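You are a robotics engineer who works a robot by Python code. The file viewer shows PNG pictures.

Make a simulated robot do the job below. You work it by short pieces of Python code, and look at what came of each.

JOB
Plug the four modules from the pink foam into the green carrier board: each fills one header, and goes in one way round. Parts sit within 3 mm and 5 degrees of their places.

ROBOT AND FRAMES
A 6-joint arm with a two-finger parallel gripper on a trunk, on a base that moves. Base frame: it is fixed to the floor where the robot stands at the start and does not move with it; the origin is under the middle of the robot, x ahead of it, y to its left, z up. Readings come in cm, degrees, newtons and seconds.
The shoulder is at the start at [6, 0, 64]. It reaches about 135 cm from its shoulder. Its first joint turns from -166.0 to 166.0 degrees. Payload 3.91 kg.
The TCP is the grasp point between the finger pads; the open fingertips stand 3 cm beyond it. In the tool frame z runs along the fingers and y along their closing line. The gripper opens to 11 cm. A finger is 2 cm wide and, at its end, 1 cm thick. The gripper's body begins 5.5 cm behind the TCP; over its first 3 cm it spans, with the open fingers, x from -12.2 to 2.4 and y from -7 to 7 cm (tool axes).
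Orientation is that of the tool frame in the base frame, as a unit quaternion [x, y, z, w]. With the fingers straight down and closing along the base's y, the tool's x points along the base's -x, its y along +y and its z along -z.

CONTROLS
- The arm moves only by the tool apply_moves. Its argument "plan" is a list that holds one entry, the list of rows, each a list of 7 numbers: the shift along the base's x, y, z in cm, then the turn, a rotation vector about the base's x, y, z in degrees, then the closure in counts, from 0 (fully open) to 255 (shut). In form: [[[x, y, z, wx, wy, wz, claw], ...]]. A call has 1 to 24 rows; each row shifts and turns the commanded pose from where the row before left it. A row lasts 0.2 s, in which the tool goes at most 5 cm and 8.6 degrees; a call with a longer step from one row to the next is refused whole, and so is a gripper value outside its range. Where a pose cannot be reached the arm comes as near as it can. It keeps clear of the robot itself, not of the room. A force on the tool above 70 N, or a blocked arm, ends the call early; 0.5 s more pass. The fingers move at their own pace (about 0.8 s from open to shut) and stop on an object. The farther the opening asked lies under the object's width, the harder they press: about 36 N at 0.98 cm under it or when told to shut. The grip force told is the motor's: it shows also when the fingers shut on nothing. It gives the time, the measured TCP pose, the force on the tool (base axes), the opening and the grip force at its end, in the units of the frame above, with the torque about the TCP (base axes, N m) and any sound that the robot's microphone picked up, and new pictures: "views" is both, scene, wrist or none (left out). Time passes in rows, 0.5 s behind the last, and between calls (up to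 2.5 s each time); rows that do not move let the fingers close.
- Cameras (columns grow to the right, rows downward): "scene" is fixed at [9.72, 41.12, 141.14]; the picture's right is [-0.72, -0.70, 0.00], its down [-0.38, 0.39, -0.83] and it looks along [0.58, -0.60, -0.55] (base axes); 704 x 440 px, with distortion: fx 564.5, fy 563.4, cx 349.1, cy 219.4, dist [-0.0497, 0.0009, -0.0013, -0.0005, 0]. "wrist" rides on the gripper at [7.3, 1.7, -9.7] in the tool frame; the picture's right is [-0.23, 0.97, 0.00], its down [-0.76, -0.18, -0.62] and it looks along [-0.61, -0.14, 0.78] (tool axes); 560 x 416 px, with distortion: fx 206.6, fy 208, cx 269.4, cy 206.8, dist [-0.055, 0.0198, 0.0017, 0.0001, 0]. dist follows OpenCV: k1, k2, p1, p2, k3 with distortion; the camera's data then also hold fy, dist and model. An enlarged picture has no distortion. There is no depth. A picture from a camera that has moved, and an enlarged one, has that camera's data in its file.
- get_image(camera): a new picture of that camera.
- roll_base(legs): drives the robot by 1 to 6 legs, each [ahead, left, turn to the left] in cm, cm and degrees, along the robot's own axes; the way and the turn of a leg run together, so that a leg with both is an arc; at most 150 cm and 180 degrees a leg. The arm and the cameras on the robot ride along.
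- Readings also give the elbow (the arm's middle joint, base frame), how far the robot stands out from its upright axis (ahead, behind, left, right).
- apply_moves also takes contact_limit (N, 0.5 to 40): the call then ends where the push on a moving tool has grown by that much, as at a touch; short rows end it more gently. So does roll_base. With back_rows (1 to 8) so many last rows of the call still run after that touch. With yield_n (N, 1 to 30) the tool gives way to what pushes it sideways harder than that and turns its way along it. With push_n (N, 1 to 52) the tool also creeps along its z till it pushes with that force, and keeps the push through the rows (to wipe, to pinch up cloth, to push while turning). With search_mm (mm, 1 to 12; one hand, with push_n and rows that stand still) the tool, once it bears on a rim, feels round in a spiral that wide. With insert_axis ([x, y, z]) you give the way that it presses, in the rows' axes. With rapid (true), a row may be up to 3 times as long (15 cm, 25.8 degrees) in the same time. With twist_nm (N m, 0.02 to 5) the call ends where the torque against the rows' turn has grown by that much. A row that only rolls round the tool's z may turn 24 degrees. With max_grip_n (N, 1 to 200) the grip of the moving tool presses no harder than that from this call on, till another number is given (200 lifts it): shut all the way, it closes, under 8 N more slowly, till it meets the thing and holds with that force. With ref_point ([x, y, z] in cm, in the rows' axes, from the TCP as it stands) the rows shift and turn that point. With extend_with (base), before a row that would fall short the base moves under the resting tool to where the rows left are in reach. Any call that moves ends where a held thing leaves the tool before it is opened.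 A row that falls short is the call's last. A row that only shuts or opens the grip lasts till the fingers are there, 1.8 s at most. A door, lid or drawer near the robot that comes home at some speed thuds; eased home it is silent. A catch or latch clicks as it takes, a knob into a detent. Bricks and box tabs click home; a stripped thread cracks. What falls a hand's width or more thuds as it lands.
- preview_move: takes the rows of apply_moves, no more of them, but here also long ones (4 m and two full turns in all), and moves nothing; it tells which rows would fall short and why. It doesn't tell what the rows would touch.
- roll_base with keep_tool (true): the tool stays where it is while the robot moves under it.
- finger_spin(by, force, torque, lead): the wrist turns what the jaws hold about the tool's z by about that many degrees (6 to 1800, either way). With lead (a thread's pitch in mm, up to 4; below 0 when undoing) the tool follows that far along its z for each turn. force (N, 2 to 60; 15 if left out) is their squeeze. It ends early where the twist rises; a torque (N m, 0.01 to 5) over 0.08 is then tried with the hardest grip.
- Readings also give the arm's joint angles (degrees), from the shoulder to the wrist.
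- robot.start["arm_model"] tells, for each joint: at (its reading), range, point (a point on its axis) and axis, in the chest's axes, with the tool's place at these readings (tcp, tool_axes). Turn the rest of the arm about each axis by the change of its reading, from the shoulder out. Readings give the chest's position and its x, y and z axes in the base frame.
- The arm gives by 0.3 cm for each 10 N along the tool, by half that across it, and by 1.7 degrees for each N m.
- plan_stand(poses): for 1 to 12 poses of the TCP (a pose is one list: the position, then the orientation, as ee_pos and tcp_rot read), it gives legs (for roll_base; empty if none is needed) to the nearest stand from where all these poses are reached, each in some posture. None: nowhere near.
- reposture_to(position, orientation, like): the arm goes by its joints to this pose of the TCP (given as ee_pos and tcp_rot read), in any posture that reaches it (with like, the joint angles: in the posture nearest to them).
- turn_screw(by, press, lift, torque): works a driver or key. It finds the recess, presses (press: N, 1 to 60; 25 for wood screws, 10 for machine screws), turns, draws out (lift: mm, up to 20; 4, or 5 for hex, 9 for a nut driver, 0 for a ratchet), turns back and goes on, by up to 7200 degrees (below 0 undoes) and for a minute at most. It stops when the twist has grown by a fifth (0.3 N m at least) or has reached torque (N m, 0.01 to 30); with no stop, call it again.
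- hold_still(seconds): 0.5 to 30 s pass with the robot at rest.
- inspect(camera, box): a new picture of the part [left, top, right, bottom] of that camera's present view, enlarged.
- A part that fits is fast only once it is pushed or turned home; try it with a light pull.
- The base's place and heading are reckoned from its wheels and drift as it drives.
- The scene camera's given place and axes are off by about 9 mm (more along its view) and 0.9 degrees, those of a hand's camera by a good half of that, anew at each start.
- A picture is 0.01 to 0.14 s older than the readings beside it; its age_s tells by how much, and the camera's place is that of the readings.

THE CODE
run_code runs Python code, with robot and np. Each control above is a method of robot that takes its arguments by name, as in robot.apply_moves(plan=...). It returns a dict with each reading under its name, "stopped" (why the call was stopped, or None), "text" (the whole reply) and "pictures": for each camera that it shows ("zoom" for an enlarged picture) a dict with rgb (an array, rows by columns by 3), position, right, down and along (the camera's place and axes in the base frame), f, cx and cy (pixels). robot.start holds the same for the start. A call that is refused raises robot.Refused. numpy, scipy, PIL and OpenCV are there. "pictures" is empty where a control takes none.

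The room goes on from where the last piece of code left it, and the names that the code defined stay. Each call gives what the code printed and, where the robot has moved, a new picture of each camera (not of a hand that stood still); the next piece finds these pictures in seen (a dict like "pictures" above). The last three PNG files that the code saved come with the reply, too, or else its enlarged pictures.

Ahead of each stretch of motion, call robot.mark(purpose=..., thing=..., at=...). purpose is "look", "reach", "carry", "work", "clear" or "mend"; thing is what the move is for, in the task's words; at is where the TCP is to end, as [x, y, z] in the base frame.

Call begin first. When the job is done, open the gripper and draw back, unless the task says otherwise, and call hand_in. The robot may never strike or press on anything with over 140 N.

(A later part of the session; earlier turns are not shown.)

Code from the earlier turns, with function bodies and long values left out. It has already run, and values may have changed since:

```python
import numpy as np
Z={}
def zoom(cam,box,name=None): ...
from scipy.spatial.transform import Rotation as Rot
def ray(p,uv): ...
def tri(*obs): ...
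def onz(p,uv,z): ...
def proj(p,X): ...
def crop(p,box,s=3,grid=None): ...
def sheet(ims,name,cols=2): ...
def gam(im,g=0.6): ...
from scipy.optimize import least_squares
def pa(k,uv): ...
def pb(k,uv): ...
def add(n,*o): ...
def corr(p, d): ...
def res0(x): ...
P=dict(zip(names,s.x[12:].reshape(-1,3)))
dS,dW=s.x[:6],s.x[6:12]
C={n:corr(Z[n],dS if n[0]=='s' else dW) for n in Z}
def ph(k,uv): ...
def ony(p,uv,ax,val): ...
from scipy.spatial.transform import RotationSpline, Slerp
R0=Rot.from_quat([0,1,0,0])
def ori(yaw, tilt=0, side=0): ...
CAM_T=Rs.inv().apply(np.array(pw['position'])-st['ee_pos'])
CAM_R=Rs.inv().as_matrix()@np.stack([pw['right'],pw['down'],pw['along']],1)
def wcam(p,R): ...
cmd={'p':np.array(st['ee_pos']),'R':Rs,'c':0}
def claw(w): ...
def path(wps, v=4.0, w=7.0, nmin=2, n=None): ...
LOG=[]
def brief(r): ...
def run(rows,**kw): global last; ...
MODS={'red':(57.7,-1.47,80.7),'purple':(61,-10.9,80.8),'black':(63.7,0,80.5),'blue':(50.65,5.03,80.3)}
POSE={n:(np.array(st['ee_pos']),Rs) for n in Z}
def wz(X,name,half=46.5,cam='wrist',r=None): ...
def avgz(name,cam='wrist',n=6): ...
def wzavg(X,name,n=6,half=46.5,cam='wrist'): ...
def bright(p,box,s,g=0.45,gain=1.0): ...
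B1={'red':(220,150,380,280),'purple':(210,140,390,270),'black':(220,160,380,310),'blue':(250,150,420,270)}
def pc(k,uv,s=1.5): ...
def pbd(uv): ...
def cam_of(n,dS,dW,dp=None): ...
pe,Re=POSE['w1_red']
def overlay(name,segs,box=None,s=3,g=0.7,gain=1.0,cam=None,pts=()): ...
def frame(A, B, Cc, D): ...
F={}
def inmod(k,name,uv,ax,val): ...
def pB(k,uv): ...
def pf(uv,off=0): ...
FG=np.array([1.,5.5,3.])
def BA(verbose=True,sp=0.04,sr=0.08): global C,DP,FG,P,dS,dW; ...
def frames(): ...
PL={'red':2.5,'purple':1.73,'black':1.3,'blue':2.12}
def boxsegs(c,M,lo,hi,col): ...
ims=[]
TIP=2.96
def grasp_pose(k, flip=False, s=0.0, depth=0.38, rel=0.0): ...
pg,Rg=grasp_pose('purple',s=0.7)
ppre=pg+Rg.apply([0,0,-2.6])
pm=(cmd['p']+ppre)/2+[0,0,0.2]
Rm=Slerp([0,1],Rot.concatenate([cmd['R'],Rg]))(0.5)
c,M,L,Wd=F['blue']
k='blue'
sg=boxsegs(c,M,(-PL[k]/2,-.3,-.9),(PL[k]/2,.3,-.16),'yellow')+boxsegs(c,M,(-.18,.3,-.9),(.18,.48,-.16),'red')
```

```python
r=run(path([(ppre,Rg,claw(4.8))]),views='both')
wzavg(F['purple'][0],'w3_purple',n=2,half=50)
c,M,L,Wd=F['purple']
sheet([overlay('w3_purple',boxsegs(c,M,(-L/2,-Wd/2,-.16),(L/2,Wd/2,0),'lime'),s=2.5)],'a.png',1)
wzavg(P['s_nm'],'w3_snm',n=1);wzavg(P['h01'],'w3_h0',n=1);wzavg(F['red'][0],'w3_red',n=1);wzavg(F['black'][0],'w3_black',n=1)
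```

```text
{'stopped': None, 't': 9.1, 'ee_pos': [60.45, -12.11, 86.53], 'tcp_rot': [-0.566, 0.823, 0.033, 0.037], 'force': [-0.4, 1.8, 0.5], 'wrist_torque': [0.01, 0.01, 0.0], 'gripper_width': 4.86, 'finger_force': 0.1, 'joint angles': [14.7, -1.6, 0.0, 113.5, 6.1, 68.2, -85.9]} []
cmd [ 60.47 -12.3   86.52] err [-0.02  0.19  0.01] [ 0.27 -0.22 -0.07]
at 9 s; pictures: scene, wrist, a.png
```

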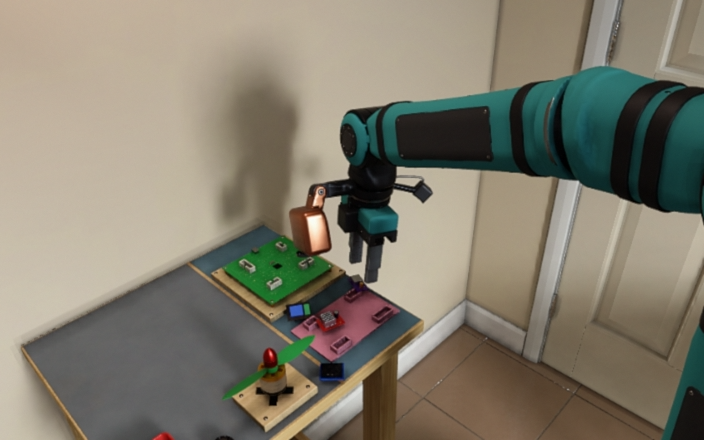

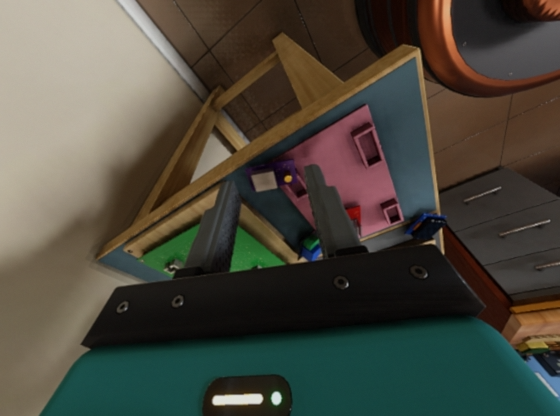

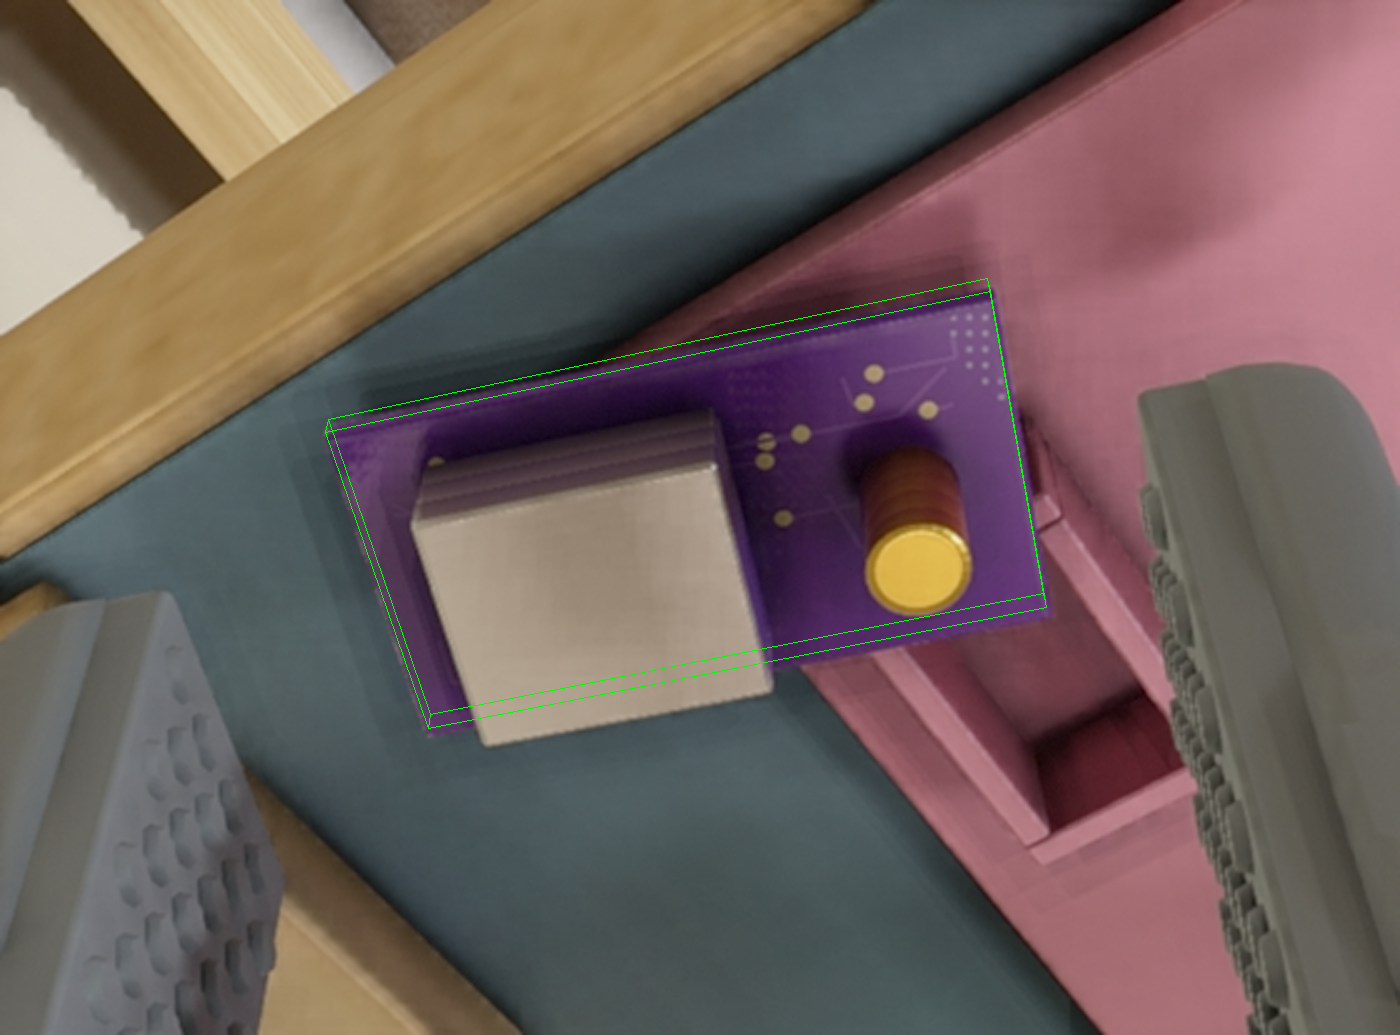

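```python
def p25(name,uv,s=2.5): return name,((uv[0]+.5)/s-.5,(uv[1]+.5)/s-.5)
for n,uv in [('pD',(326,441)),('pC',(992,303)),('pB',(1047,618)),('pA',(428,738)),('pc2',(412,525)),('pc3',(717,464)),('pc4',(774,692)),('pc1',(484,746)),('psma',(918,569))]: add(n,p25('w3_purple',uv))
BA(('pA','pB','pC','pD'));frames()
pg,Rg=grasp_pose('purple',s=0.68);print(pg)
err=np.array(last['ee_pos'])-cmd['p']
r=run(path([(pg-0.6*err,Rg,claw(4.8))],v=1.2),contact_limit=6)
print('off',np.array(r['ee_pos'])-pg)
```

```text
dS [ 0.34  0.28  1.07  0.74 -1.08  0.67] dW [-0.05 -0.45 -0.19 -0.03 -0.09 -0.21] FG [0.97 5.55 3.01] sd [0.04 0.05 0.06 0.08 0.12 0.08 0.01 0.02 0.07] rms 0.774088343456574
{'w': array([ 0.01, -0.01,  0.03,  0.02, -0.01, -0.07]), 'w1': array([-0.01, -0.01,  0.03,  0.03, -0.03, -0.02]), 'w3': array([-0.01, -0.  , -0.01, -0.02,  0.02,  0.03])}
tips [[-0.2, -0.3], [-0.3, -0.4], [-0.1, -0.3], [0.5, 0.4], [0.6, 0.0], [-0.3, -0.2], [0.4, -0.7], [2.2, -0.7], [-0.8, -0.3], [-0.5, 0.5]]
pA [ 63.05 -10.84  81.48] [0.6, 0.3, 0.5, 0.3]
pB [59.37 -9.44 81.54] [0.4, 0.8, 0.5]
pC [ 58.61 -11.43  81.33] [0.4, 0.5, 0.3, 0.6]
pD [ 62.26 -12.85  81.29] [0.6, 0.7, 0.8]
[ 60.53 -12.    83.92]
{'stopped': None, 't': 10.8, 'ee_pos': [60.52, -11.83, 84.16], 'tcp_rot': [-0.566, 0.823, 0.033, 0.037], 'force': [-0.1, -0.3, -0.3], 'wrist_torque': [0.02, 0.01, 0.01], 'gripper_width': 4.86, 'finger_force': 0.1, 'joint angles': [14.4, -0.8, 0.0, 115.4, 6.2, 65.5, -86.0]} []
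cmd [ 60.54 -12.11  83.92] err [-0.02  0.28  0.24] [ 0.37 -0.19  0.11]
off [-0.01  0.17  0.24]
at 11 s; pictures: scene, wrist
```

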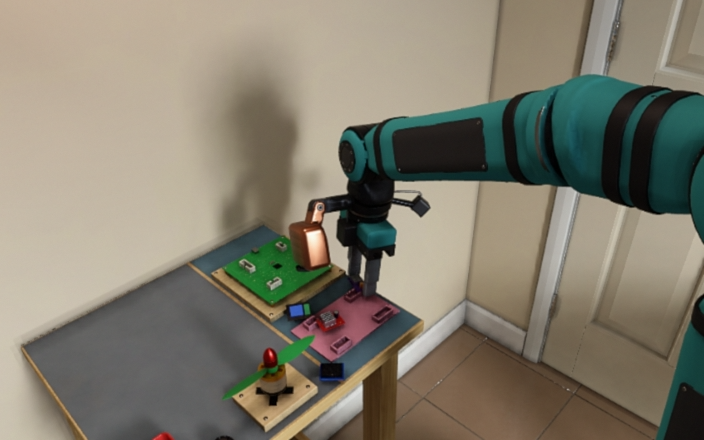

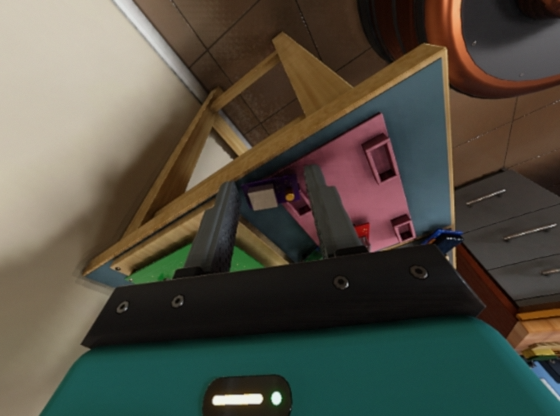

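```python
print(last['text'])
g=robot.get_image(camera='wrist');print(g.keys(),g['text']);print(g['pictures']['wrist']['position'],last['pictures']['wrist']['position'])
wzavg(F['purple'][0],'w4_purple',n=2,half=55)
c,M,L,Wd=F['purple'];pe,Re=POSE['w4_purple']
sg=boxsegs(c,M,(-L/2,-Wd/2,-.16),(L/2,Wd/2,0),'lime')
for s_ in(1,-1): sg.append((pe+Re.apply([[.97,2.48*s_,0],[.97,2.48*s_,3],[-.97,2.48*s_,3],[-.97,2.48*s_,0]]),'red'))
sheet([overlay('w4_purple',sg,s=2.5)],'a.png',1)
```

```text
t: 10.8
ee_pos: [60.52, -11.83, 84.16]
tcp_rot: [-0.566, 0.823, 0.033, 0.037]
force: [-0.1, -0.3, -0.3]
wrist_torque: [0.02, 0.01, 0.01]
gripper_width: 4.86
finger_force: 0.1
joint angles: [14.4, -0.8, 0.0, 115.4, 6.2, 65.5, -86.0]
elbow: [9.71, -0.71, 122.96]
joints allow a turn about the tool's z of: [250.0, -80.0]
robot x, y, heading: [0.11, 0.06, 0.0]
stands out: [66.9, 30.5, 30.5, 30.5]
chest position: [6.18, 0.03, 63.98]
chest axes: [[1.0, 0.0, -0.0028], [0.0, 1.0, 0.0005], [0.0028, -0.0005, 1.0]]
dict_keys(['stopped', 'text', 'taken', 'pictures']) taken
Traceback (most recent call last):
  File "code22", line 3, in <module>
    g=robot.get_image(camera='wrist');print(g.keys(),g['text']);print(g['pictures']['wrist']['position'],last['pictures']['wrist']['position'])
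                                                                                                         ~~~~~~~~~~~~~~~~^^^^^^^^^
KeyError: 'wrist'
at 11 s; pictures: none, as the robot has not moved
```

```python
print(g['pictures']['wrist']['position'],np.array(last['ee_pos'])+Rot.from_quat(last['tcp_rot']).apply(CAM_T))
wzavg(F['purple'][0],'w4_purple',n=2,half=55)
c,M,L,Wd=F['purple'];pe,Re=POSE['w4_purple']
sg=boxsegs(c,M,(-L/2,-Wd/2,-.16),(L/2,Wd/2,0),'lime')
for s_ in(1,-1): sg.append((pe+Re.apply([[.97,2.48*s_,0],[.97,2.48*s_,3],[-.97,2.48*s_,3],[-.97,2.48*s_,0]]),'red'))
sheet([overlay('w4_purple',sg,s=2.5)],'a.png',1)
for r_ in LOG:print(r_['ee_pos'],r_['chest position'],r_['chest axes'],r_['robot x, y, heading'])
```

```text
[ 56.1  -18.92  92.98] [ 56.16 -18.99  93.02]
[67.61, -14.72, 88.3] [6.23, -0.18, 63.94] [[1.0, 0.0, -0.0037], [0.0, 1.0, 0.0013], [0.0037, -0.0013, 1.0]] [0.11, 0.06, 0.0]
[64.11, -13.59, 87.55] [6.19, -0.16, 63.94] [[1.0, 0.0, -0.0031], [0.0, 1.0, 0.0009], [0.0031, -0.0009, 1.0]] [0.11, 0.06, 0.0]
[60.45, -12.11, 86.53] [6.17, 0.03, 63.98] [[1.0, 0.0, -0.0027], [0.0, 1.0, 0.0004], [0.0027, -0.0004, 1.0]] [0.11, 0.06, 0.0]
[60.52, -11.83, 84.16] [6.18, 0.03, 63.98] [[1.0, 0.0, -0.0028], [0.0, 1.0, 0.0005], [0.0028, -0.0005, 1.0]] [0.11, 0.06, 0.0]
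at 11 s; pictures: a.png
```

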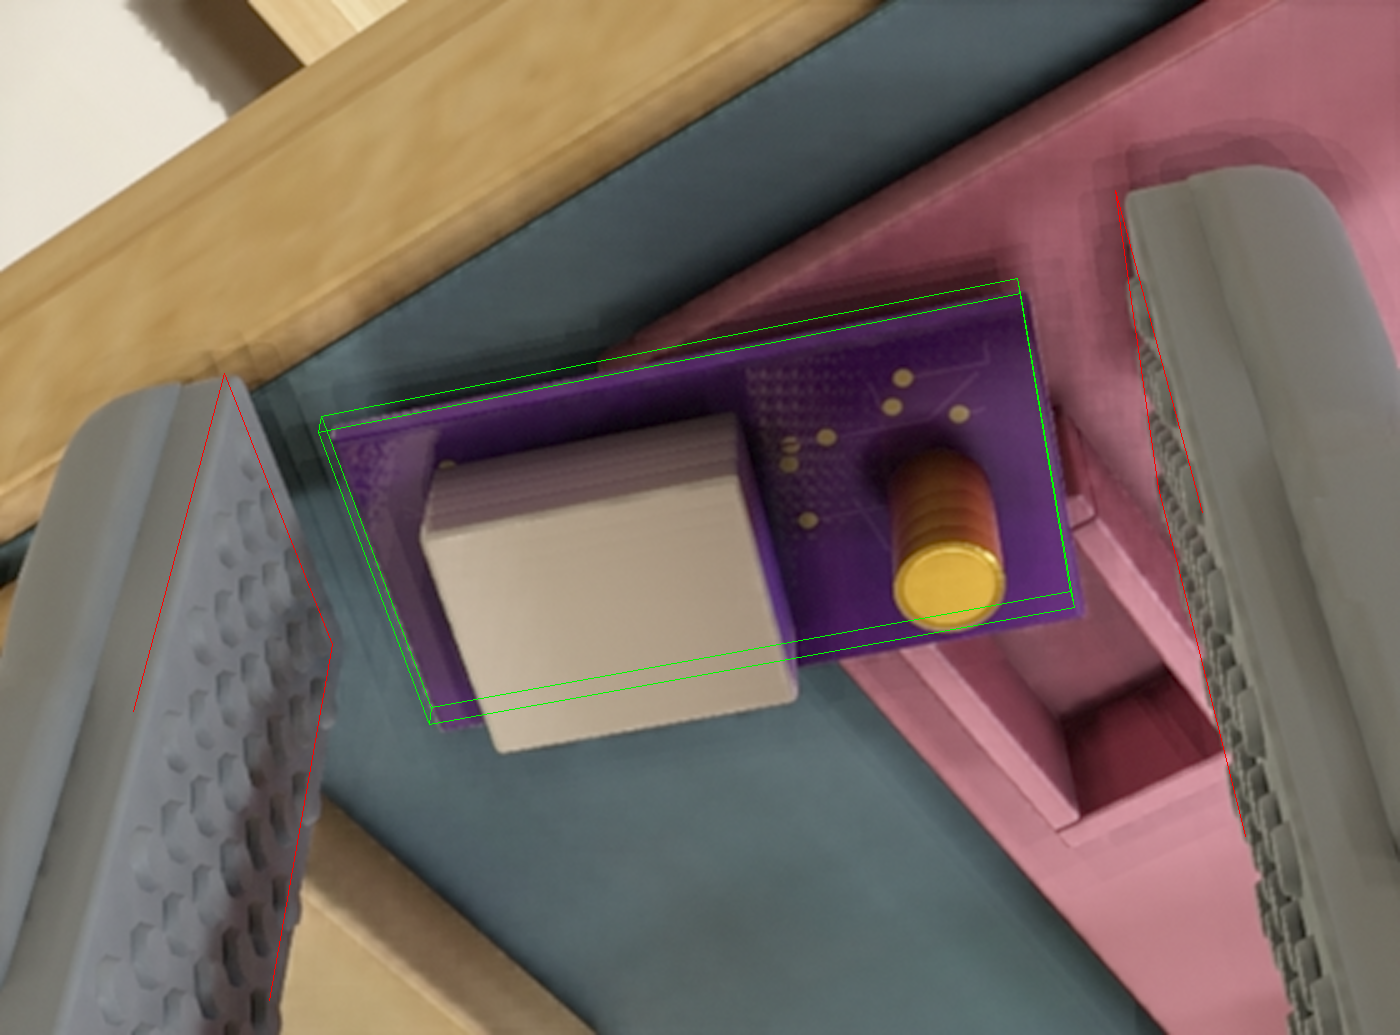

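```python
for n in ['w_foam','w1_red','w1_fm','w2_blue','w2_black','w3_purple','w3_black','w4_purple']:
    pe,Re=POSE[n];z=Z[n];Rc=np.stack([z['right'],z['down'],z['along']],1)
    print(n,Re.inv().apply(z['position']-pe),np.degrees(Rot.from_matrix(CAM_R.T@Re.inv().as_matrix()@Rc).as_rotvec()),z['position'])
for r_ in LOG:
    if 'wrist' in r_['pictures']:
        z=r_['pictures']['wrist'];print(Rot.from_quat(r_['tcp_rot']).inv().apply(z['position']-np.array(r_['ee_pos'])),z['position'])
```

```text
w_foam [ 7.34  1.62 -9.61] [ 0. -0.  0.] [ 48.18 -19.48 123.63]
w1_red [ 7.37  1.68 -9.65] [ 0.06 -0.07  0.11] [ 65.94 -26.86  88.  ]
w1_fm [ 7.37  1.68 -9.65] [ 0.06 -0.07  0.11] [ 65.94 -26.86  88.  ]
w2_blue [ 7.28  1.61 -9.68] [-0.05  0.02  0.23] [ 60.75 -24.27  92.45]
w2_black [ 7.28  1.61 -9.68] [-0.05  0.02  0.23] [ 60.75 -24.27  92.45]
w3_purple [ 7.38  1.7  -9.79] [ 0.2  -0.23  0.25] [ 56.   -19.3   95.57]
w3_black [ 7.38  1.7  -9.79] [ 0.2  -0.23  0.25] [ 56.   -19.3   95.57]
w4_purple [ 7.3   1.71 -9.56] [0.01 0.   0.24] [ 56.1  -18.92  92.98]
[ 7.37  1.68 -9.65] [ 65.94 -26.86  88.  ]
[ 7.28  1.61 -9.68] [ 60.75 -24.27  92.45]
[ 7.38  1.7  -9.79] [ 56.   -19.3   95.57]
at 11 s; pictures: none, as the robot has not moved
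```

```python
CAM_T=np.array([7.33,1.67,-9.67]);U,_,Vt=np.linalg.svd(CAM_R);CAM_R=U@Vt@Rot.from_rotvec(np.radians([0.044,-0.056,0.166])).as_matrix()
def tcp_of(z):
    Rt=Rot.from_matrix(np.stack([z['right'],z['down'],z['along']],1)@CAM_R.T);return np.array(z['position'])-Rt.apply(CAM_T),Rt
for n in Z:
    if n[0]=='w':POSE[n]=tcp_of(Z[n])
POSE['s_hand']=POSE['w_foam'];POSE['s1_hand']=POSE['w1_red']
for n in['w_foam','w1_red','w2_blue','w3_purple','w4_purple']:print(n,POSE[n][0],(POSE[n][1]*R0.inv()).as_euler('ZYX',degrees=True))
def wz(X,name,half=46.5,cam='wrist'):
    p=robot.get_image(camera=cam)['pictures'][cam]
    u,v=proj(corr(p,dW if cam=='wrist' else dS),X)[0];H,W=p['rgb'].shape[:2];hh=half*H/W
    u=np.clip(u,half,W-half);v=np.clip(v,hh,H-hh)
    z=zoom(cam,[int(round(u-half)),int(round(v-hh)),int(round(u+half)),int(round(v+hh))],name)
    if cam=='wrist':POSE[name]=tcp_of(z)
    C.pop(name,None);return z
def now(): return tcp_of(robot.get_image(camera='wrist')['pictures']['wrist'])
for n,uv in [('pD',(330,441)),('pC',(1028,303)),('pB',(1083,617)),('pA',(440,734)),('pc2',(422,543)),('pc3',(740,476)),('pc4',(797,698)),('pc1',(498,753)),('psma',(949,586))]: add(n,p25('w4_purple',uv))
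BA(('pA','pB','pC','pD','h1'));frames();TIP=FG[2]
pg,Rg=grasp_pose('purple',s=0.66);pn,Rn=now();print(pg,pn,pn-pg,np.degrees((Rn*Rg.inv()).as_rotvec()))
```

```text
w_foam [ 55.52 -21.12 113.96] [ 0.16 -0.03  0.05]
w1_red [ 67.61 -14.73  88.25] [ 89.99 -54.04   0.04]
w2_blue [ 64.17 -13.55  87.61] [ 78.22 -29.64   3.03]
w3_purple [ 60.42 -12.2   86.62] [68.83 -5.46  0.68]
w4_purple [ 60.49 -11.77  84.06] [68.98 -5.69  0.8 ]
dS [ 0.47  0.36  1.03  0.75 -1.16  0.68] dW [-0.07 -0.52 -0.18 -0.06 -0.02 -0.23] FG [0.97 5.55 3.04] sd [0.04 0.05 0.05 0.08 0.12 0.08 0.01 0.02 0.06] rms 0.7939621950039605
{'w': array([ 0.02, -0.02,  0.02,  0.01, -0.02, -0.07]), 'w1': array([-0.02, -0.01,  0.03,  0.02, -0.05, -0.01]), 'w3': array([-0.01,  0.04, -0.02, -0.  ,  0.01,  0.04]), 'w4': array([ 0.01, -0.05,  0.01, -0.01,  0.03, -0.02])}
tips [[-0.1, -0.4], [-0.3, -0.6], [-0.1, -0.2], [0.5, 0.4], [0.5, 0.0], [-0.4, -0.2], [0.6, -0.4], [2.4, -0.8], [-0.7, -0.5], [-0.7, 0.5]]
pA [ 63.04 -10.81  81.41] [0.5, 0.2, 0.8, 0.2, 0.6]
pB [59.36 -9.42 81.48] [0.6, 1.0, 0.3, 0.5]
pC [ 58.6  -11.41  81.26] [0.3, 0.5, 0.2, 0.7, 0.3]
pD [ 62.26 -12.83  81.23] [0.6, 0.7, 0.7, 0.2]
h10 [70.08  0.47 83.04] [0.0, 0.1]
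h11 [70.1  -1.76 83.03] [0.3, 0.4]
h12 [69.03 -1.76 83.03] [0.0, 0.1]
h13 [69.03  0.47 83.02] [0.1, 0.2]
[ 60.52 -11.98  83.93] [ 60.49 -11.77  84.06] [-0.03  0.21  0.13] [ 0.33 -0.08  0.06]
at 11 s; pictures: none, as the robot has not moved
```

```python
c0=cmd['c']
r=run([[0.03,-0.17,-0.15,0,0,0,c0],[0,0,0,0,0,0,c0],[0,0,0,0,0,0,claw(2.7)],[0,0,0,0,0,0,claw(2.7)]],views='wrist')
wzavg(F['purple'][0],'w5_purple',n=2,half=50);print(POSE['w5_purple'][0]-pg)
c,M,L,Wd=F['purple']
sheet([overlay('w5_purple',boxsegs(c,M,(-L/2,-Wd/2,-.16),(L/2,Wd/2,0),'lime'),s=2.5)],'a.png',1)
```

```text
{'stopped': None, 't': 11.8, 'ee_pos': [60.58, -12.03, 83.89], 'tcp_rot': [-0.565, 0.824, 0.032, 0.037], 'force': [-0.7, -0.1, -0.3], 'wrist_torque': [-0.04, 0.02, 0.01], 'gripper_width': 3.88, 'finger_force': 36.0, 'joint angles': [14.5, -0.8, 0.0, 115.5, 6.1, 65.2, -86.0]} []
cmd [ 60.57 -12.28  83.77] err [0.01 0.25 0.12] [ 0.27 -0.25 -0.05]
[-0.15 -0.01  0.02]
at 12 s; pictures: scene, wrist, a.png
```

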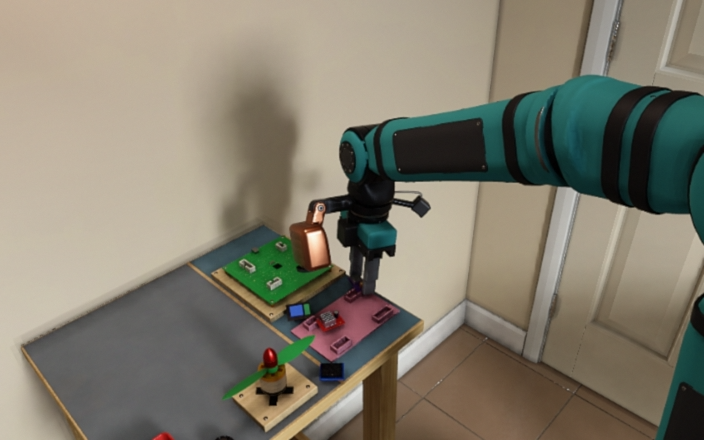

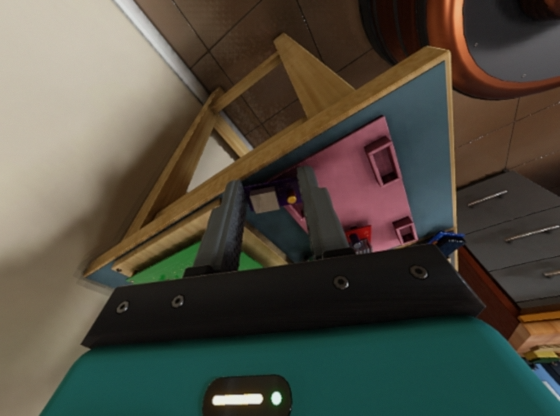

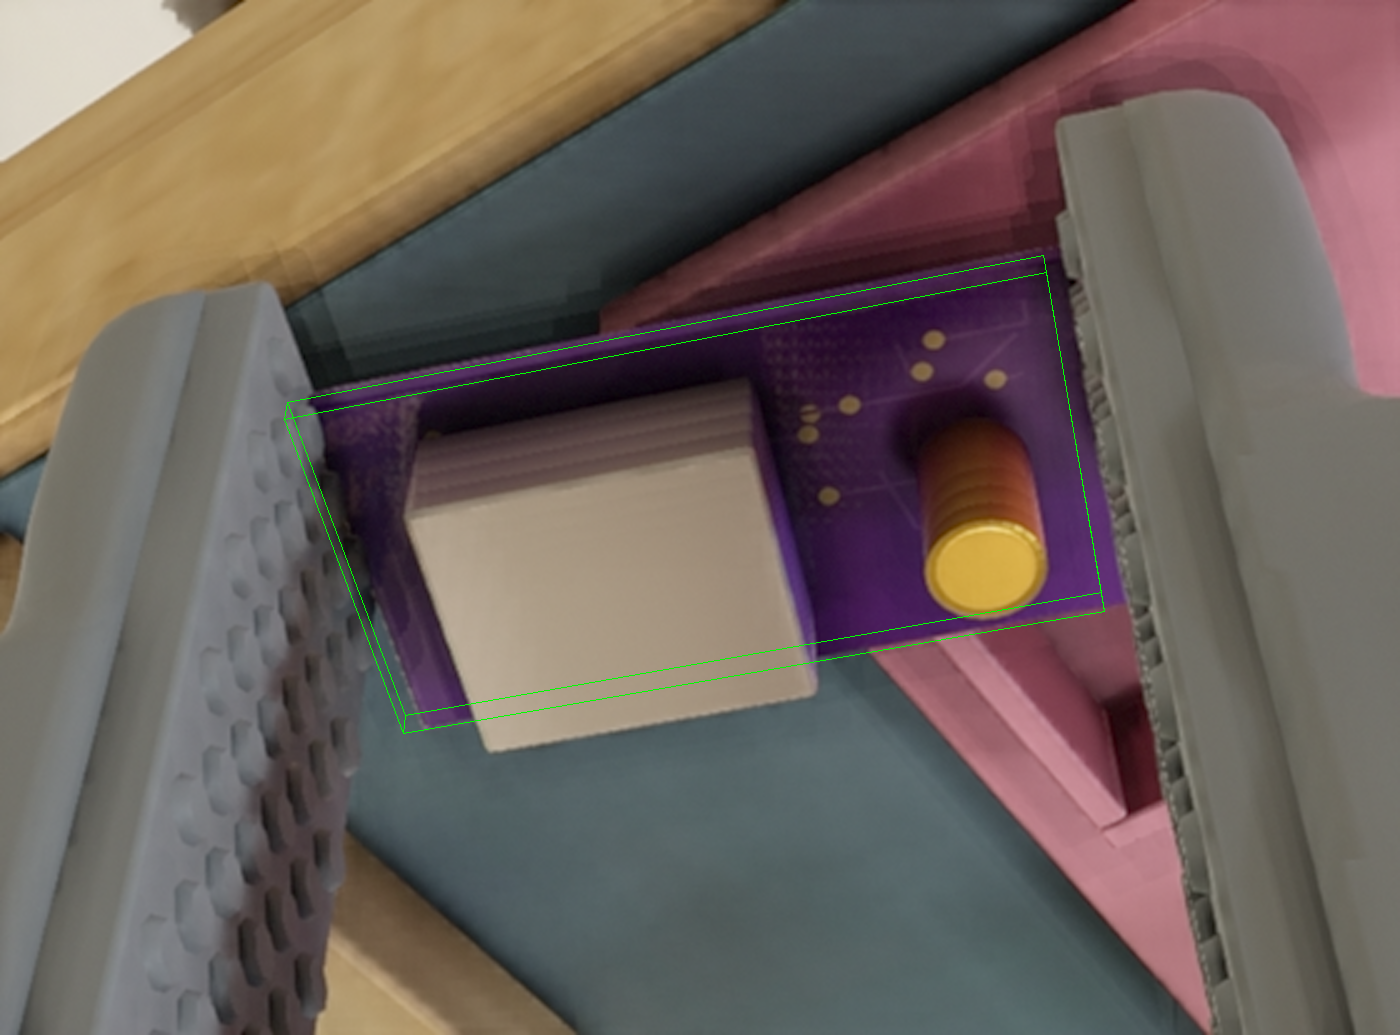

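```python
def mpts(k,ns):
    c,M,_,_=F[k];return {n:M.T@(P[n]-c) for n in ns}
MP={'purple':mpts('purple',['pA','pB','pC','pD','pc1','pc2','pc3','pc4','psma'])};print(MP)
def toolcam(name):
    # the zoom's camera in the tool frame
    q={k:Z[name][k] for k in('f','cx','cy')};q['position']=CAM_T;q['right'],q['down'],q['along']=CAM_R.T;return corr(q,dW)
def pnp(model,obs,c0,M0,sp=1.,sr=5.,sig=0.6):
    # pose of a model in the tool frame; obs: (point name,(picture,uv))
    cams={o[1][0]:toolcam(o[1][0]) for o in obs}
    def res(x):
        M=Rot.from_rotvec(np.radians(x[3:])).as_matrix()@M0
        return np.concatenate([(proj(cams[i],c0+x[:3]+M@model[n])[0]-uv)/sig for n,(i,uv) in obs]+[x[:3]/sp,x[3:]/sr])
    s=least_squares(res,np.zeros(6),loss='soft_l1',f_scale=2);sd=np.sqrt(np.diag(np.linalg.inv(s.jac.T@s.jac)))
    print('pnp shift',s.x,'sd',sd,'res px',(np.linalg.norm(s.fun[:-6].reshape(-1,2),axis=1)*sig).round(1))
    return c0+s.x[:3],Rot.from_rotvec(np.radians(s.x[3:])).as_matrix()@M0
def intool(c,M,p,R): return R.inv().apply(c-p),R.inv().as_matrix()@M
pe=(np.array(last['ee_pos'])+POSE['w5_purple'][0])/2;Re=POSE['w5_purple'][1]
c0,M0=intool(*F['purple'][:2],pe,Re);print(c0,M0.round(3))
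obs=[(n,p25('w5_purple',uv)) for n,uv in [('pc2',(405,519)),('pc3',(754,445)),('pc4',(818,693)),('pc1',(487,752)),('psma',(986,567)),('pA',(424,729))]]
ch,Mh=pnp(MP['purple'],obs,c0,M0,sp=.15,sr=1.5);print(ch,Mh.round(3))
HD={}
def headers():
    yaw=np.arctan2(*(P['s_fm']-P['s_nm'])[[1,0]]);Rz=Rot.from_euler('z',yaw).as_matrix()
    zt=np.mean([P[n][2] for n in P if n[0]=='h'])
    cen={0:np.mean([P[f'h0{j}'] for j in range(4)],0),1:np.mean([P[f'h1{j}'] for j in range(4)],0),2:(P['h21']+P['h23'])/2,3:(P['h31']+P['h33'])/2}
    for k,key in {0:180,1:0,2:-90,3:90}.items():
        HD[k]=(np.r_[cen[k][:2],zt],Rz@Rot.from_euler('z',key+90,degrees=True).as_matrix()) # frame: -y toward the slot
    print('yaw',np.degrees(yaw),{k:v[0] for k,v in HD.items()})
headers()
def place_pose(h,ch,Mh,gap,flip=False):
    # gap: plug's end above the header's top
    c,M=HD[h];M=M@np.diag([-1,-1,1.]) if flip else M
    Rt=Rot.from_matrix(M@Mh.T);return c+[0,0,0.9+gap]-Rt.apply(ch),Rt
ph_,Rh=place_pose(1,ch,Mh,1.2);print(ph_,(Rh*R0.inv()).as_euler('ZYX',degrees=True))
robot.mark(purpose='carry',thing='purple module',at=[float(v) for v in place_pose(1,ch,Mh,-0.74)[0]])
cl=cmd['c'];Rc=cmd['R'];sl=Slerp([0,1],Rot.concatenate([Rc,Rh]))
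rows=path([(cmd['p']+[0,-0.1,1.6],Rc,cl),(cmd['p']+[1.5,1.5,4.4],sl(0.2),cl),(ph_+[-1.2,-1.5,1.0],sl(0.85),cl),(ph_,Rh,cl)],v=2.5)
print(len(rows),robot.preview_move(plan=[rows])['text'])
r=run(rows,views='both')
```

```text
{'purple': {'pA': array([-1.97, -1.09, -0.01]), 'pB': array([ 1.97, -1.07,  0.01]), 'pC': array([ 1.96,  1.07, -0.01]), 'pD': array([-1.96,  1.09,  0.01]), 'pc1': array([-1.47, -0.77,  0.69]), 'pc2': array([-1.48,  0.78,  0.69]), 'pc3': array([0.29, 0.76, 0.67]), 'pc4': array([ 0.3 , -0.76,  0.7 ]), 'psma': array([1.29, 0.02, 0.95])}}
[-0.7  -0.02  2.65] [[-0.  1. -0.]
 [ 1.  0. -0.]
 [-0. -0. -1.]]
pnp shift [ 0.04  0.03  0.    0.53 -0.79 -0.1 ] sd [0.03 0.01 0.04 0.32 0.41 0.19] res px [0.8 1.8 0.5 0.3 0.2 0.3]
[-0.66  0.    2.66] [[ 0.    1.    0.01]
 [ 1.   -0.    0.01]
 [ 0.01  0.01 -1.  ]]
yaw 0.022284255463970157 {0: array([69.77, -7.83, 83.02]), 1: array([69.56, -0.64, 83.02]), 2: array([76.75, -8.  , 83.02]), 3: array([76.54, -0.44, 83.02])}
[68.93 -0.66 87.79] [-0.01  0.68  0.32]
14 every row is in reach
{'stopped': None, 't': 15.1, 'ee_pos': [68.91, -0.34, 88.07], 'tcp_rot': [-0.001, 1.0, 0.002, -0.005], 'force': [0.1, 0.6, -0.9], 'wrist_torque': [-0.03, -0.03, 0.0], 'gripper_width': 3.88, 'finger_force': 35.9, 'joint angles': [0.5, 4.7, 0.0, 104.8, 0.3, 70.8, -0.7]} []
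cmd [68.93 -0.66 87.79] err [-0.02  0.32  0.28] [-0.09 -0.11  0.12]
at 15 s; pictures: scene, wrist
```

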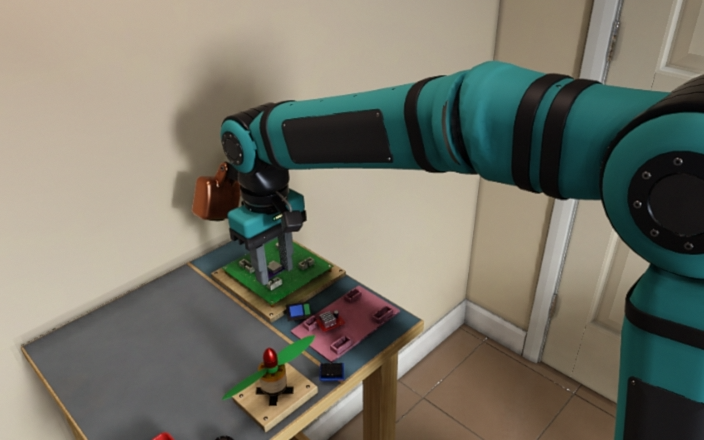

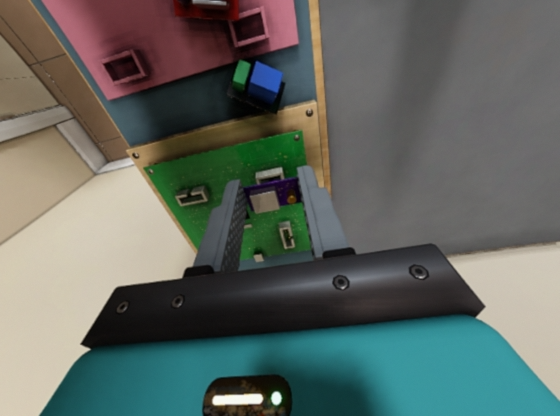

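```python
wzavg(HD[1][0]+[0.8,0,0],'w6_h1',n=3,half=50);wzavg(HD[0][0],'w6_h0',n=2);wzavg(HD[3][0],'w6_h3',n=2);wzavg(P['s_np'],'w6_snp',n=2);wzavg(P['s_nm'],'w6_snm',n=2);wzavg(F['black'][0],'w6_black',n=3)
def marks(name,ns,box=None,s=2.5,g=0.7,gain=1.):
    return overlay(name,[],box,s,g,gain,pts=[(P[n],'red') for n in ns if n in P])
marks('w6_h1',['h10','h11','h12','h13']).save('a.png')
def around(name,X,w=200,h=150):
    u,v=proj(cam_of(name,dS,dW),X)[0];u=int(np.clip(u-w/2,0,560-w));v=int(np.clip(v-h/2,0,414-h));return (u,v,u+w,v+h)
SB={}
def panel(items,fn,w=240,h=180,s=3,g=0.7,gain=1.):
    ims=[];SB[fn]=[]
    for name,X,ns in items:
        b=around(name,X,w,h);SB[fn].append((name,b,s,w*s,h*s));ims.append(marks(name,ns,b,s,g,gain))
    sheet(ims,fn)
def pp(fn,uv):
    _,_,s,W,H=SB[fn][0];k=int(uv[0]//W+2*(uv[1]//H));name,b,*_=SB[fn][k]
    return name,(b[0]+(uv[0]%W+.5)/s-.5,b[1]+(uv[1]%H+.5)/s-.5)
panel([('w6_h0',HD[0][0],['h00','h01','h02','h03']),('w6_h3',HD[3][0],['h31','h32','h33']),('w6_snp',(P['s_np']+[-0.6,0.6,-.5]),['s_np','c_np']),('w6_snm',(P['s_nm']+P['base_nm'])/2,['s_nm','c_nm','base_nm'])],'b.png',h=200)
marks('w6_black',[n for n in P if n[0]=='k'],g=0.55).save('c.png')
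```

```text
at 15 s; pictures: a.png, b.png, c.png
```

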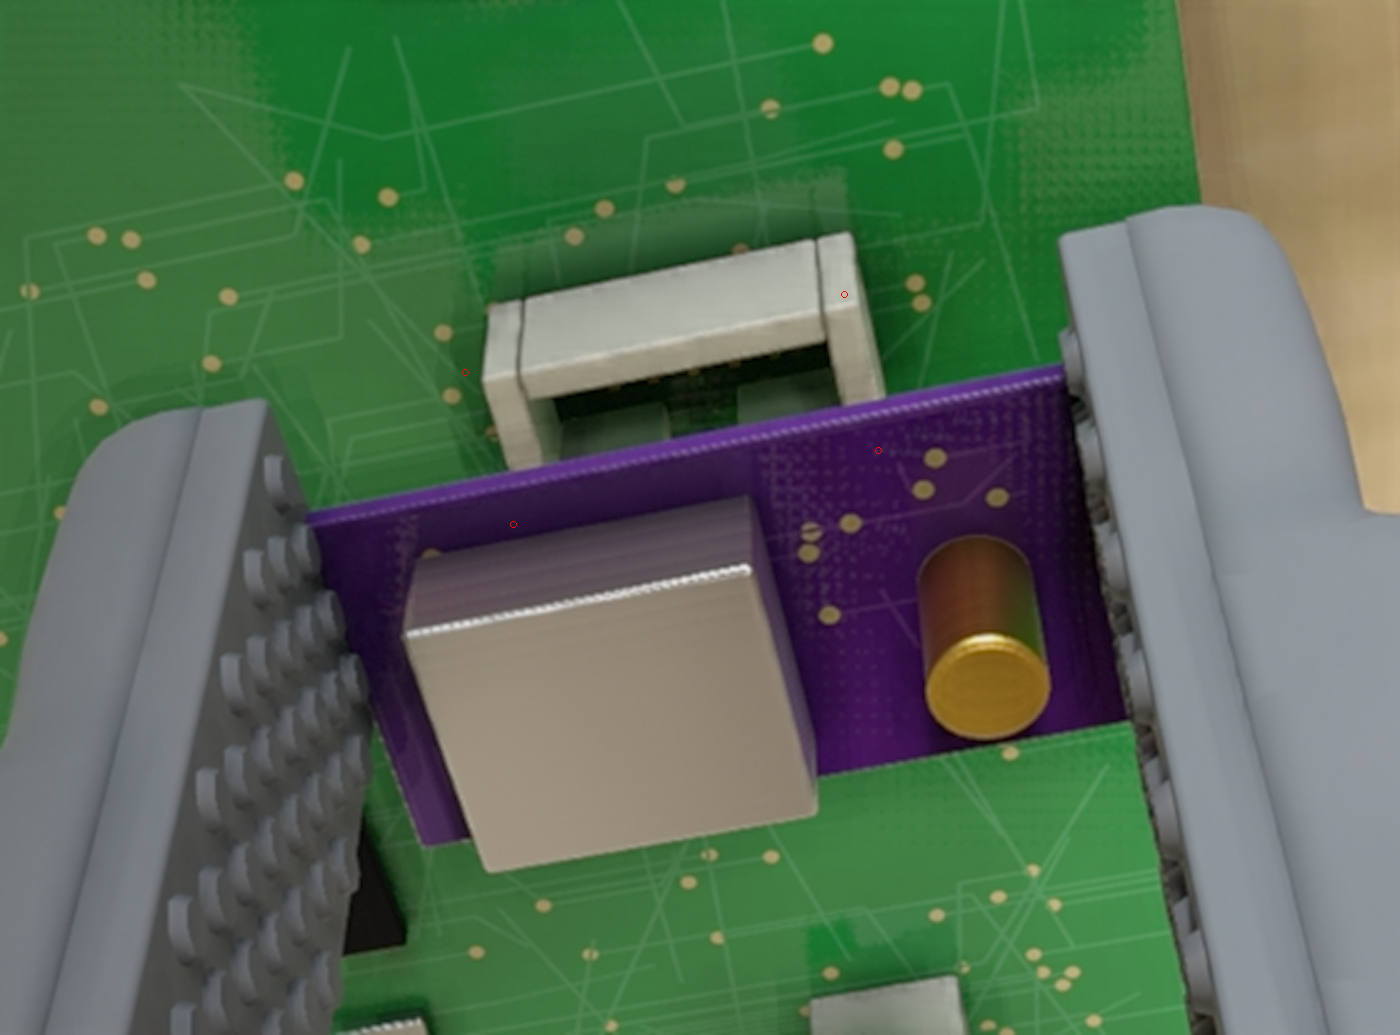

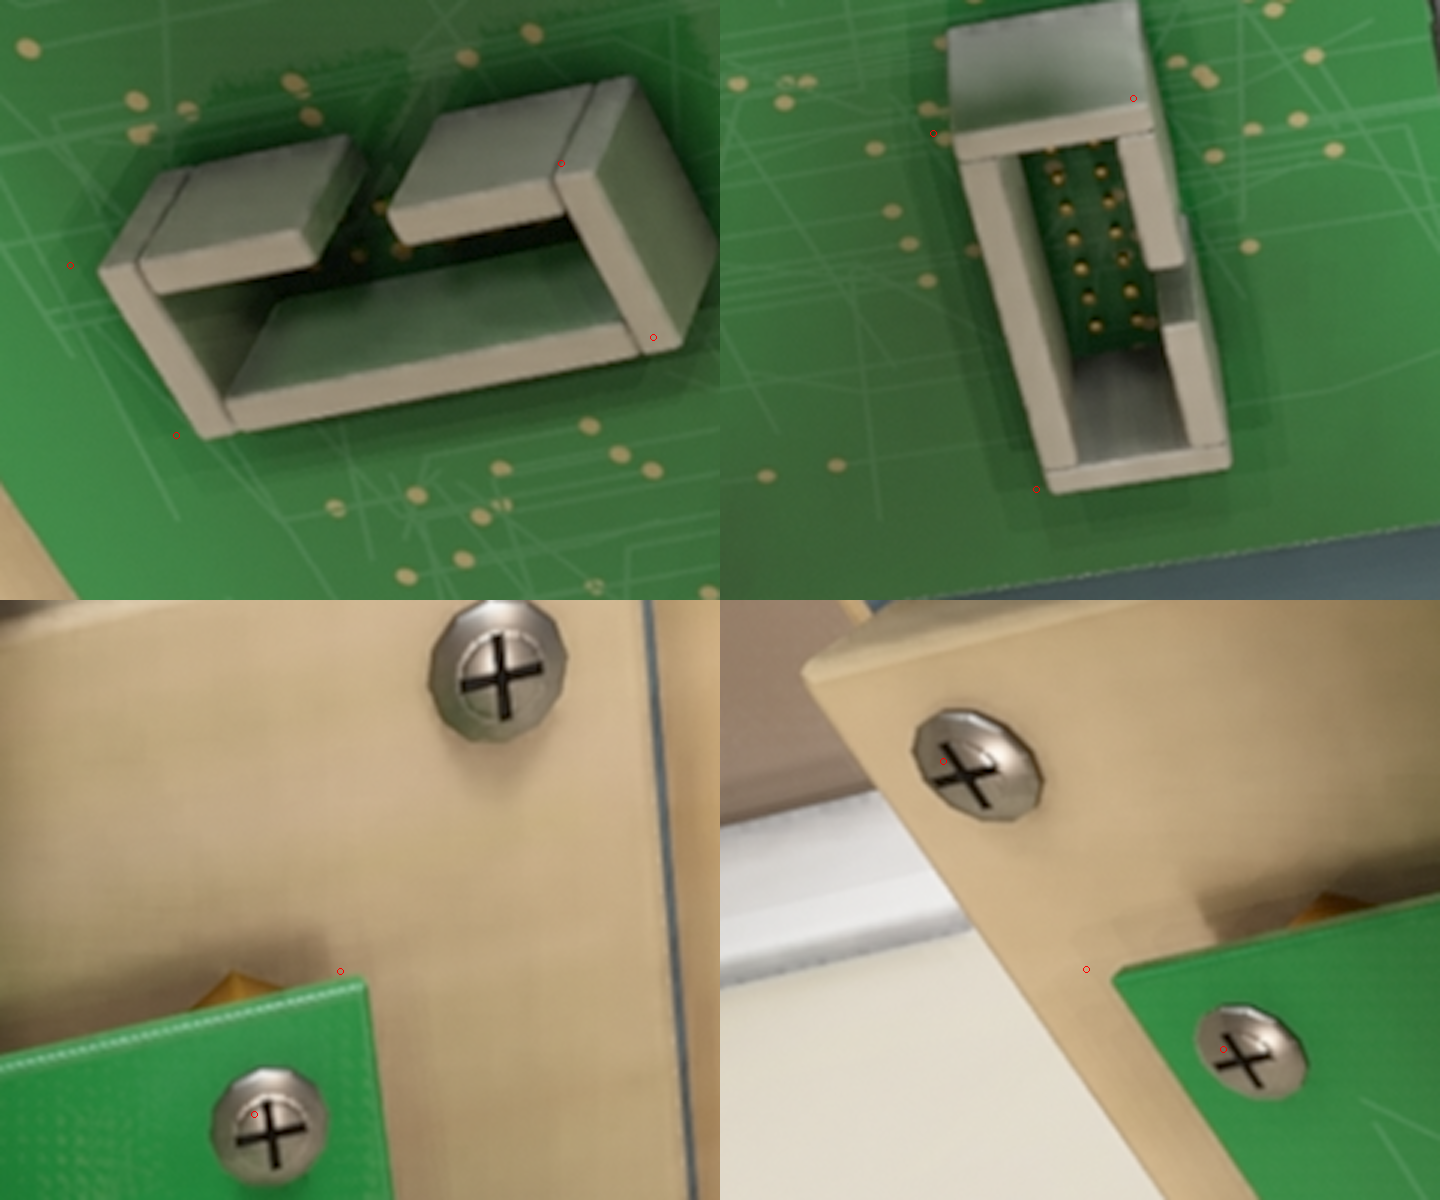

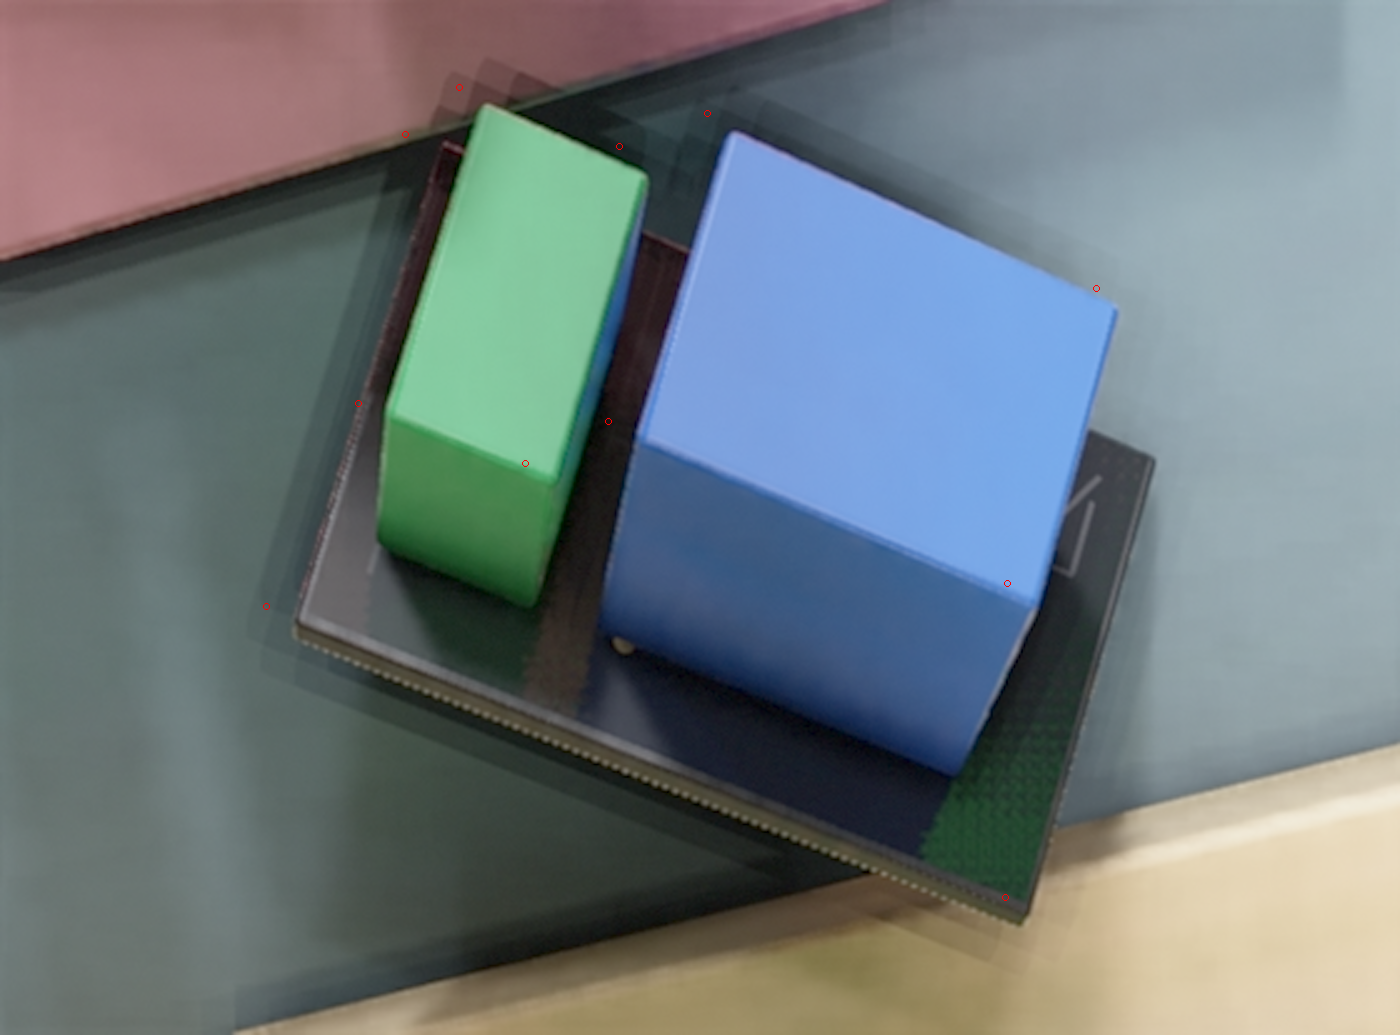

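```python
add('h12',p25('w6_h1',(481,379)));add('h13',p25('w6_h1',(861,301)))
for n,uv in [('h02',(98,270)),('h03',(594,169)),('h00',(686,347)),('h01',(204,441)),('h32',(952,139)),('h33',(1151,103)),('h30',(1233,468)),('h31',(1053,496)),
             ('s_np',(270,1131)),('c_np',(365,984)),('s_nm',(1247,1057)),('c_nm',(1112,983)),('base_nm',(970,772))]: add(n,pp('b.png',uv))
for n,uv in [('kA',(1030,911)),('kB',(297,619)),('kC',(444,141)),('kD',(1157,459)),('kr1',(1037,603)),('kr2',(638,436)),('kr3',(733,129)),('kr4',(1119,307)),('kg1',(556,480)),('kg2',(387,412)),('kg3',(485,103)),('kg4',(650,176))]: add(n,p25('w6_black',uv))
add('kD',pa(0,(84,426)))
BA(('h','k','s_','c_'),sp=0.06,sr=0.1);frames();headers()
MP['purple']=mpts('purple',list(MP['purple']))
obs=[(n,p25('w6_h1',uv)) for n,uv in [('pc2',(404,637)),('pc3',(753,567)),('pc4',(820,814)),('pc1',(488,873)),('psma',(988,688)),('pA',(423,848))]]
ch,Mh=pnp(MP['purple'],obs,ch,Mh,sp=.1,sr=1.0);print(ch,Mh.round(3))
def hand_from_ba(name):
    pe,Re=POSE[name];dp=DP[name.split('_')[0]];return pe+dp[:3],Rot.from_rotvec(np.radians(dp[3:]))*Re
pe,Re=hand_from_ba('w6_h1');pt,Rt=place_pose(1,ch,Mh,0)
print('hand',pe,'reading',last['ee_pos'],'to rim',pt-pe,'turn',np.degrees((Rt*Re.inv()).as_rotvec()))
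cw=pe+Re.apply(ch);Mw=Re.as_matrix()@Mh;_,_,L,Wd=F['purple']
overlay('w6_h1',boxsegs(cw,Mw,(-L/2,-Wd/2,-.16),(L/2,Wd/2,0),'yellow')+boxsegs(*HD[1],(-1.115,-.535,-.86),(1.115,.535,0),'red'),s=2.5).save('a.png')
```

```text
dS [ 0.44  0.45  0.95  0.79 -1.16  0.71] dW [-0.08 -0.54 -0.18 -0.05  0.   -0.23] FG [0.97 5.56 3.07] sd [0.04 0.05 0.05 0.09 0.12 0.08 0.01 0.02 0.07] rms 0.8017535723892668
{'w': array([ 0.03, -0.02,  0.05,  0.  , -0.02, -0.11]), 'w1': array([-0.01, -0.01,  0.02,  0.02, -0.07, -0.05]), 'w3': array([ 0.  ,  0.06, -0.02, -0.01,  0.01,  0.05]), 'w4': array([ 0.01, -0.04,  0.01, -0.01,  0.04, -0.02]), 'w6': array([-0.05, -0.06,  0.01,  0.02, -0.  ,  0.03])}
tips [[0.0, -0.3], [-0.2, -0.4], [0.1, -0.2], [0.7, 0.5], [0.4, 0.2], [-0.5, -0.1], [0.6, -0.2], [2.4, -0.8], [-0.6, -0.4], [-0.5, 0.4]]
kA [64.91  0.93 81.78] [0.4, 0.6, 1.1, 0.2]
kB [62.87 -2.21 81.76] [0.4, 1.2, 0.8, 0.2]
kr1 [63.46  1.23 82.52] [1.0, 1.0, 1.2, 0.6]
kr2 [62.44 -0.34 82.51] [0.4, 1.0, 0.7, 0.1]
kr3 [61.51  0.29 81.51] [0.2, 0.5, 0.5, 0.3]
kr4 [62.54  1.84 81.49] [0.6, 0.8, 0.2]
kg1 [62.55 -0.79 82.18] [1.5, 0.6, 2.3, 0.1]
kg2 [62.14 -1.45 82.15] [0.6, 0.3, 1.1, 0.6]
kg3 [61.18 -0.8  81.11] [0.7, 0.4, 1.3, 0.3]
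kg4 [61.6  -0.15 81.14] [0.7, 1.6, 0.4]
s_nm [ 66.93 -10.49  82.16] [1.4, 0.5, 0.9, 0.4]
s_np [66.91  2.05 82.16] [1.5, 1.0, 0.7, 0.8]
s_fm [ 79.49 -10.48  82.17] [1.0, 0.5, 0.6]
kC [61.28 -1.18 80.04] [0.2, 2.1, 0.5]
h00 [70.32 -6.46 83.  ] [1.1, 0.5, 0.5]
h01 [70.35 -9.11 82.98] [0.5, 0.1, 0.2]
h02 [69.27 -9.1  82.97] [0.5, 0.1, 0.3]
h03 [69.25 -6.47 82.98] [0.9, 0.7, 0.4]
h10 [70.1  0.5 83. ] [0.0, 0.1]
h11 [70.13 -1.73 83.  ] [0.3, 0.4]
h12 [69.05 -1.75 82.98] [0.8, 0.2, 0.4]
h13 [69.04  0.49 82.98] [0.4, 0.4, 0.3]
h21 [77.67 -8.52 83.  ] [0.4, 0.5]
h22 [75.9  -8.54 82.99] [0.6, 0.7]
h23 [75.88 -7.45 82.99] [0.4, 0.5]
h30 [78.09  0.12 82.97] [0.3, 0.2]
h31 [78.08 -0.96 82.99] [0.2, 0.7, 0.1]
h32 [75.08 -0.98 82.97] [0.3, 0.3, 0.1]
h33 [75.05  0.13 82.98] [0.3, 0.2, 0.2]
c_nm [ 66.45 -10.98  82.05] [1.4, 1.2, 0.4, 0.5]
c_np [66.41  2.52 82.07] [0.1, 0.1, 0.1]
c_fm [ 79.95 -10.96  82.11] [0.6, 0.8, 0.1]
kD [63.36  1.96 80.04] [0.3, 0.6]
yaw 0.06424400849870493 {0: array([69.8 , -7.79, 82.99]), 1: array([69.58, -0.62, 82.99]), 2: array([76.78, -7.98, 82.99]), 3: array([76.57, -0.42, 82.99])}
pnp shift [-0.    0.    0.03 -0.34  0.07 -0.08] sd [0.03 0.01 0.03 0.3  0.36 0.19] res px [0.4 0.9 0.5 0.4 0.2 0.6]
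[-0.66  0.01  2.68] [[ 0.    1.    0.01]
 [ 1.   -0.   -0.  ]
 [-0.    0.01 -1.  ]]
hand [68.83 -0.42 88.02] reading [68.91, -0.34, 88.07] to rim [ 0.12 -0.2  -1.44] turn [-0.22  0.2  -0.15]
at 15 s; pictures: a.png
```

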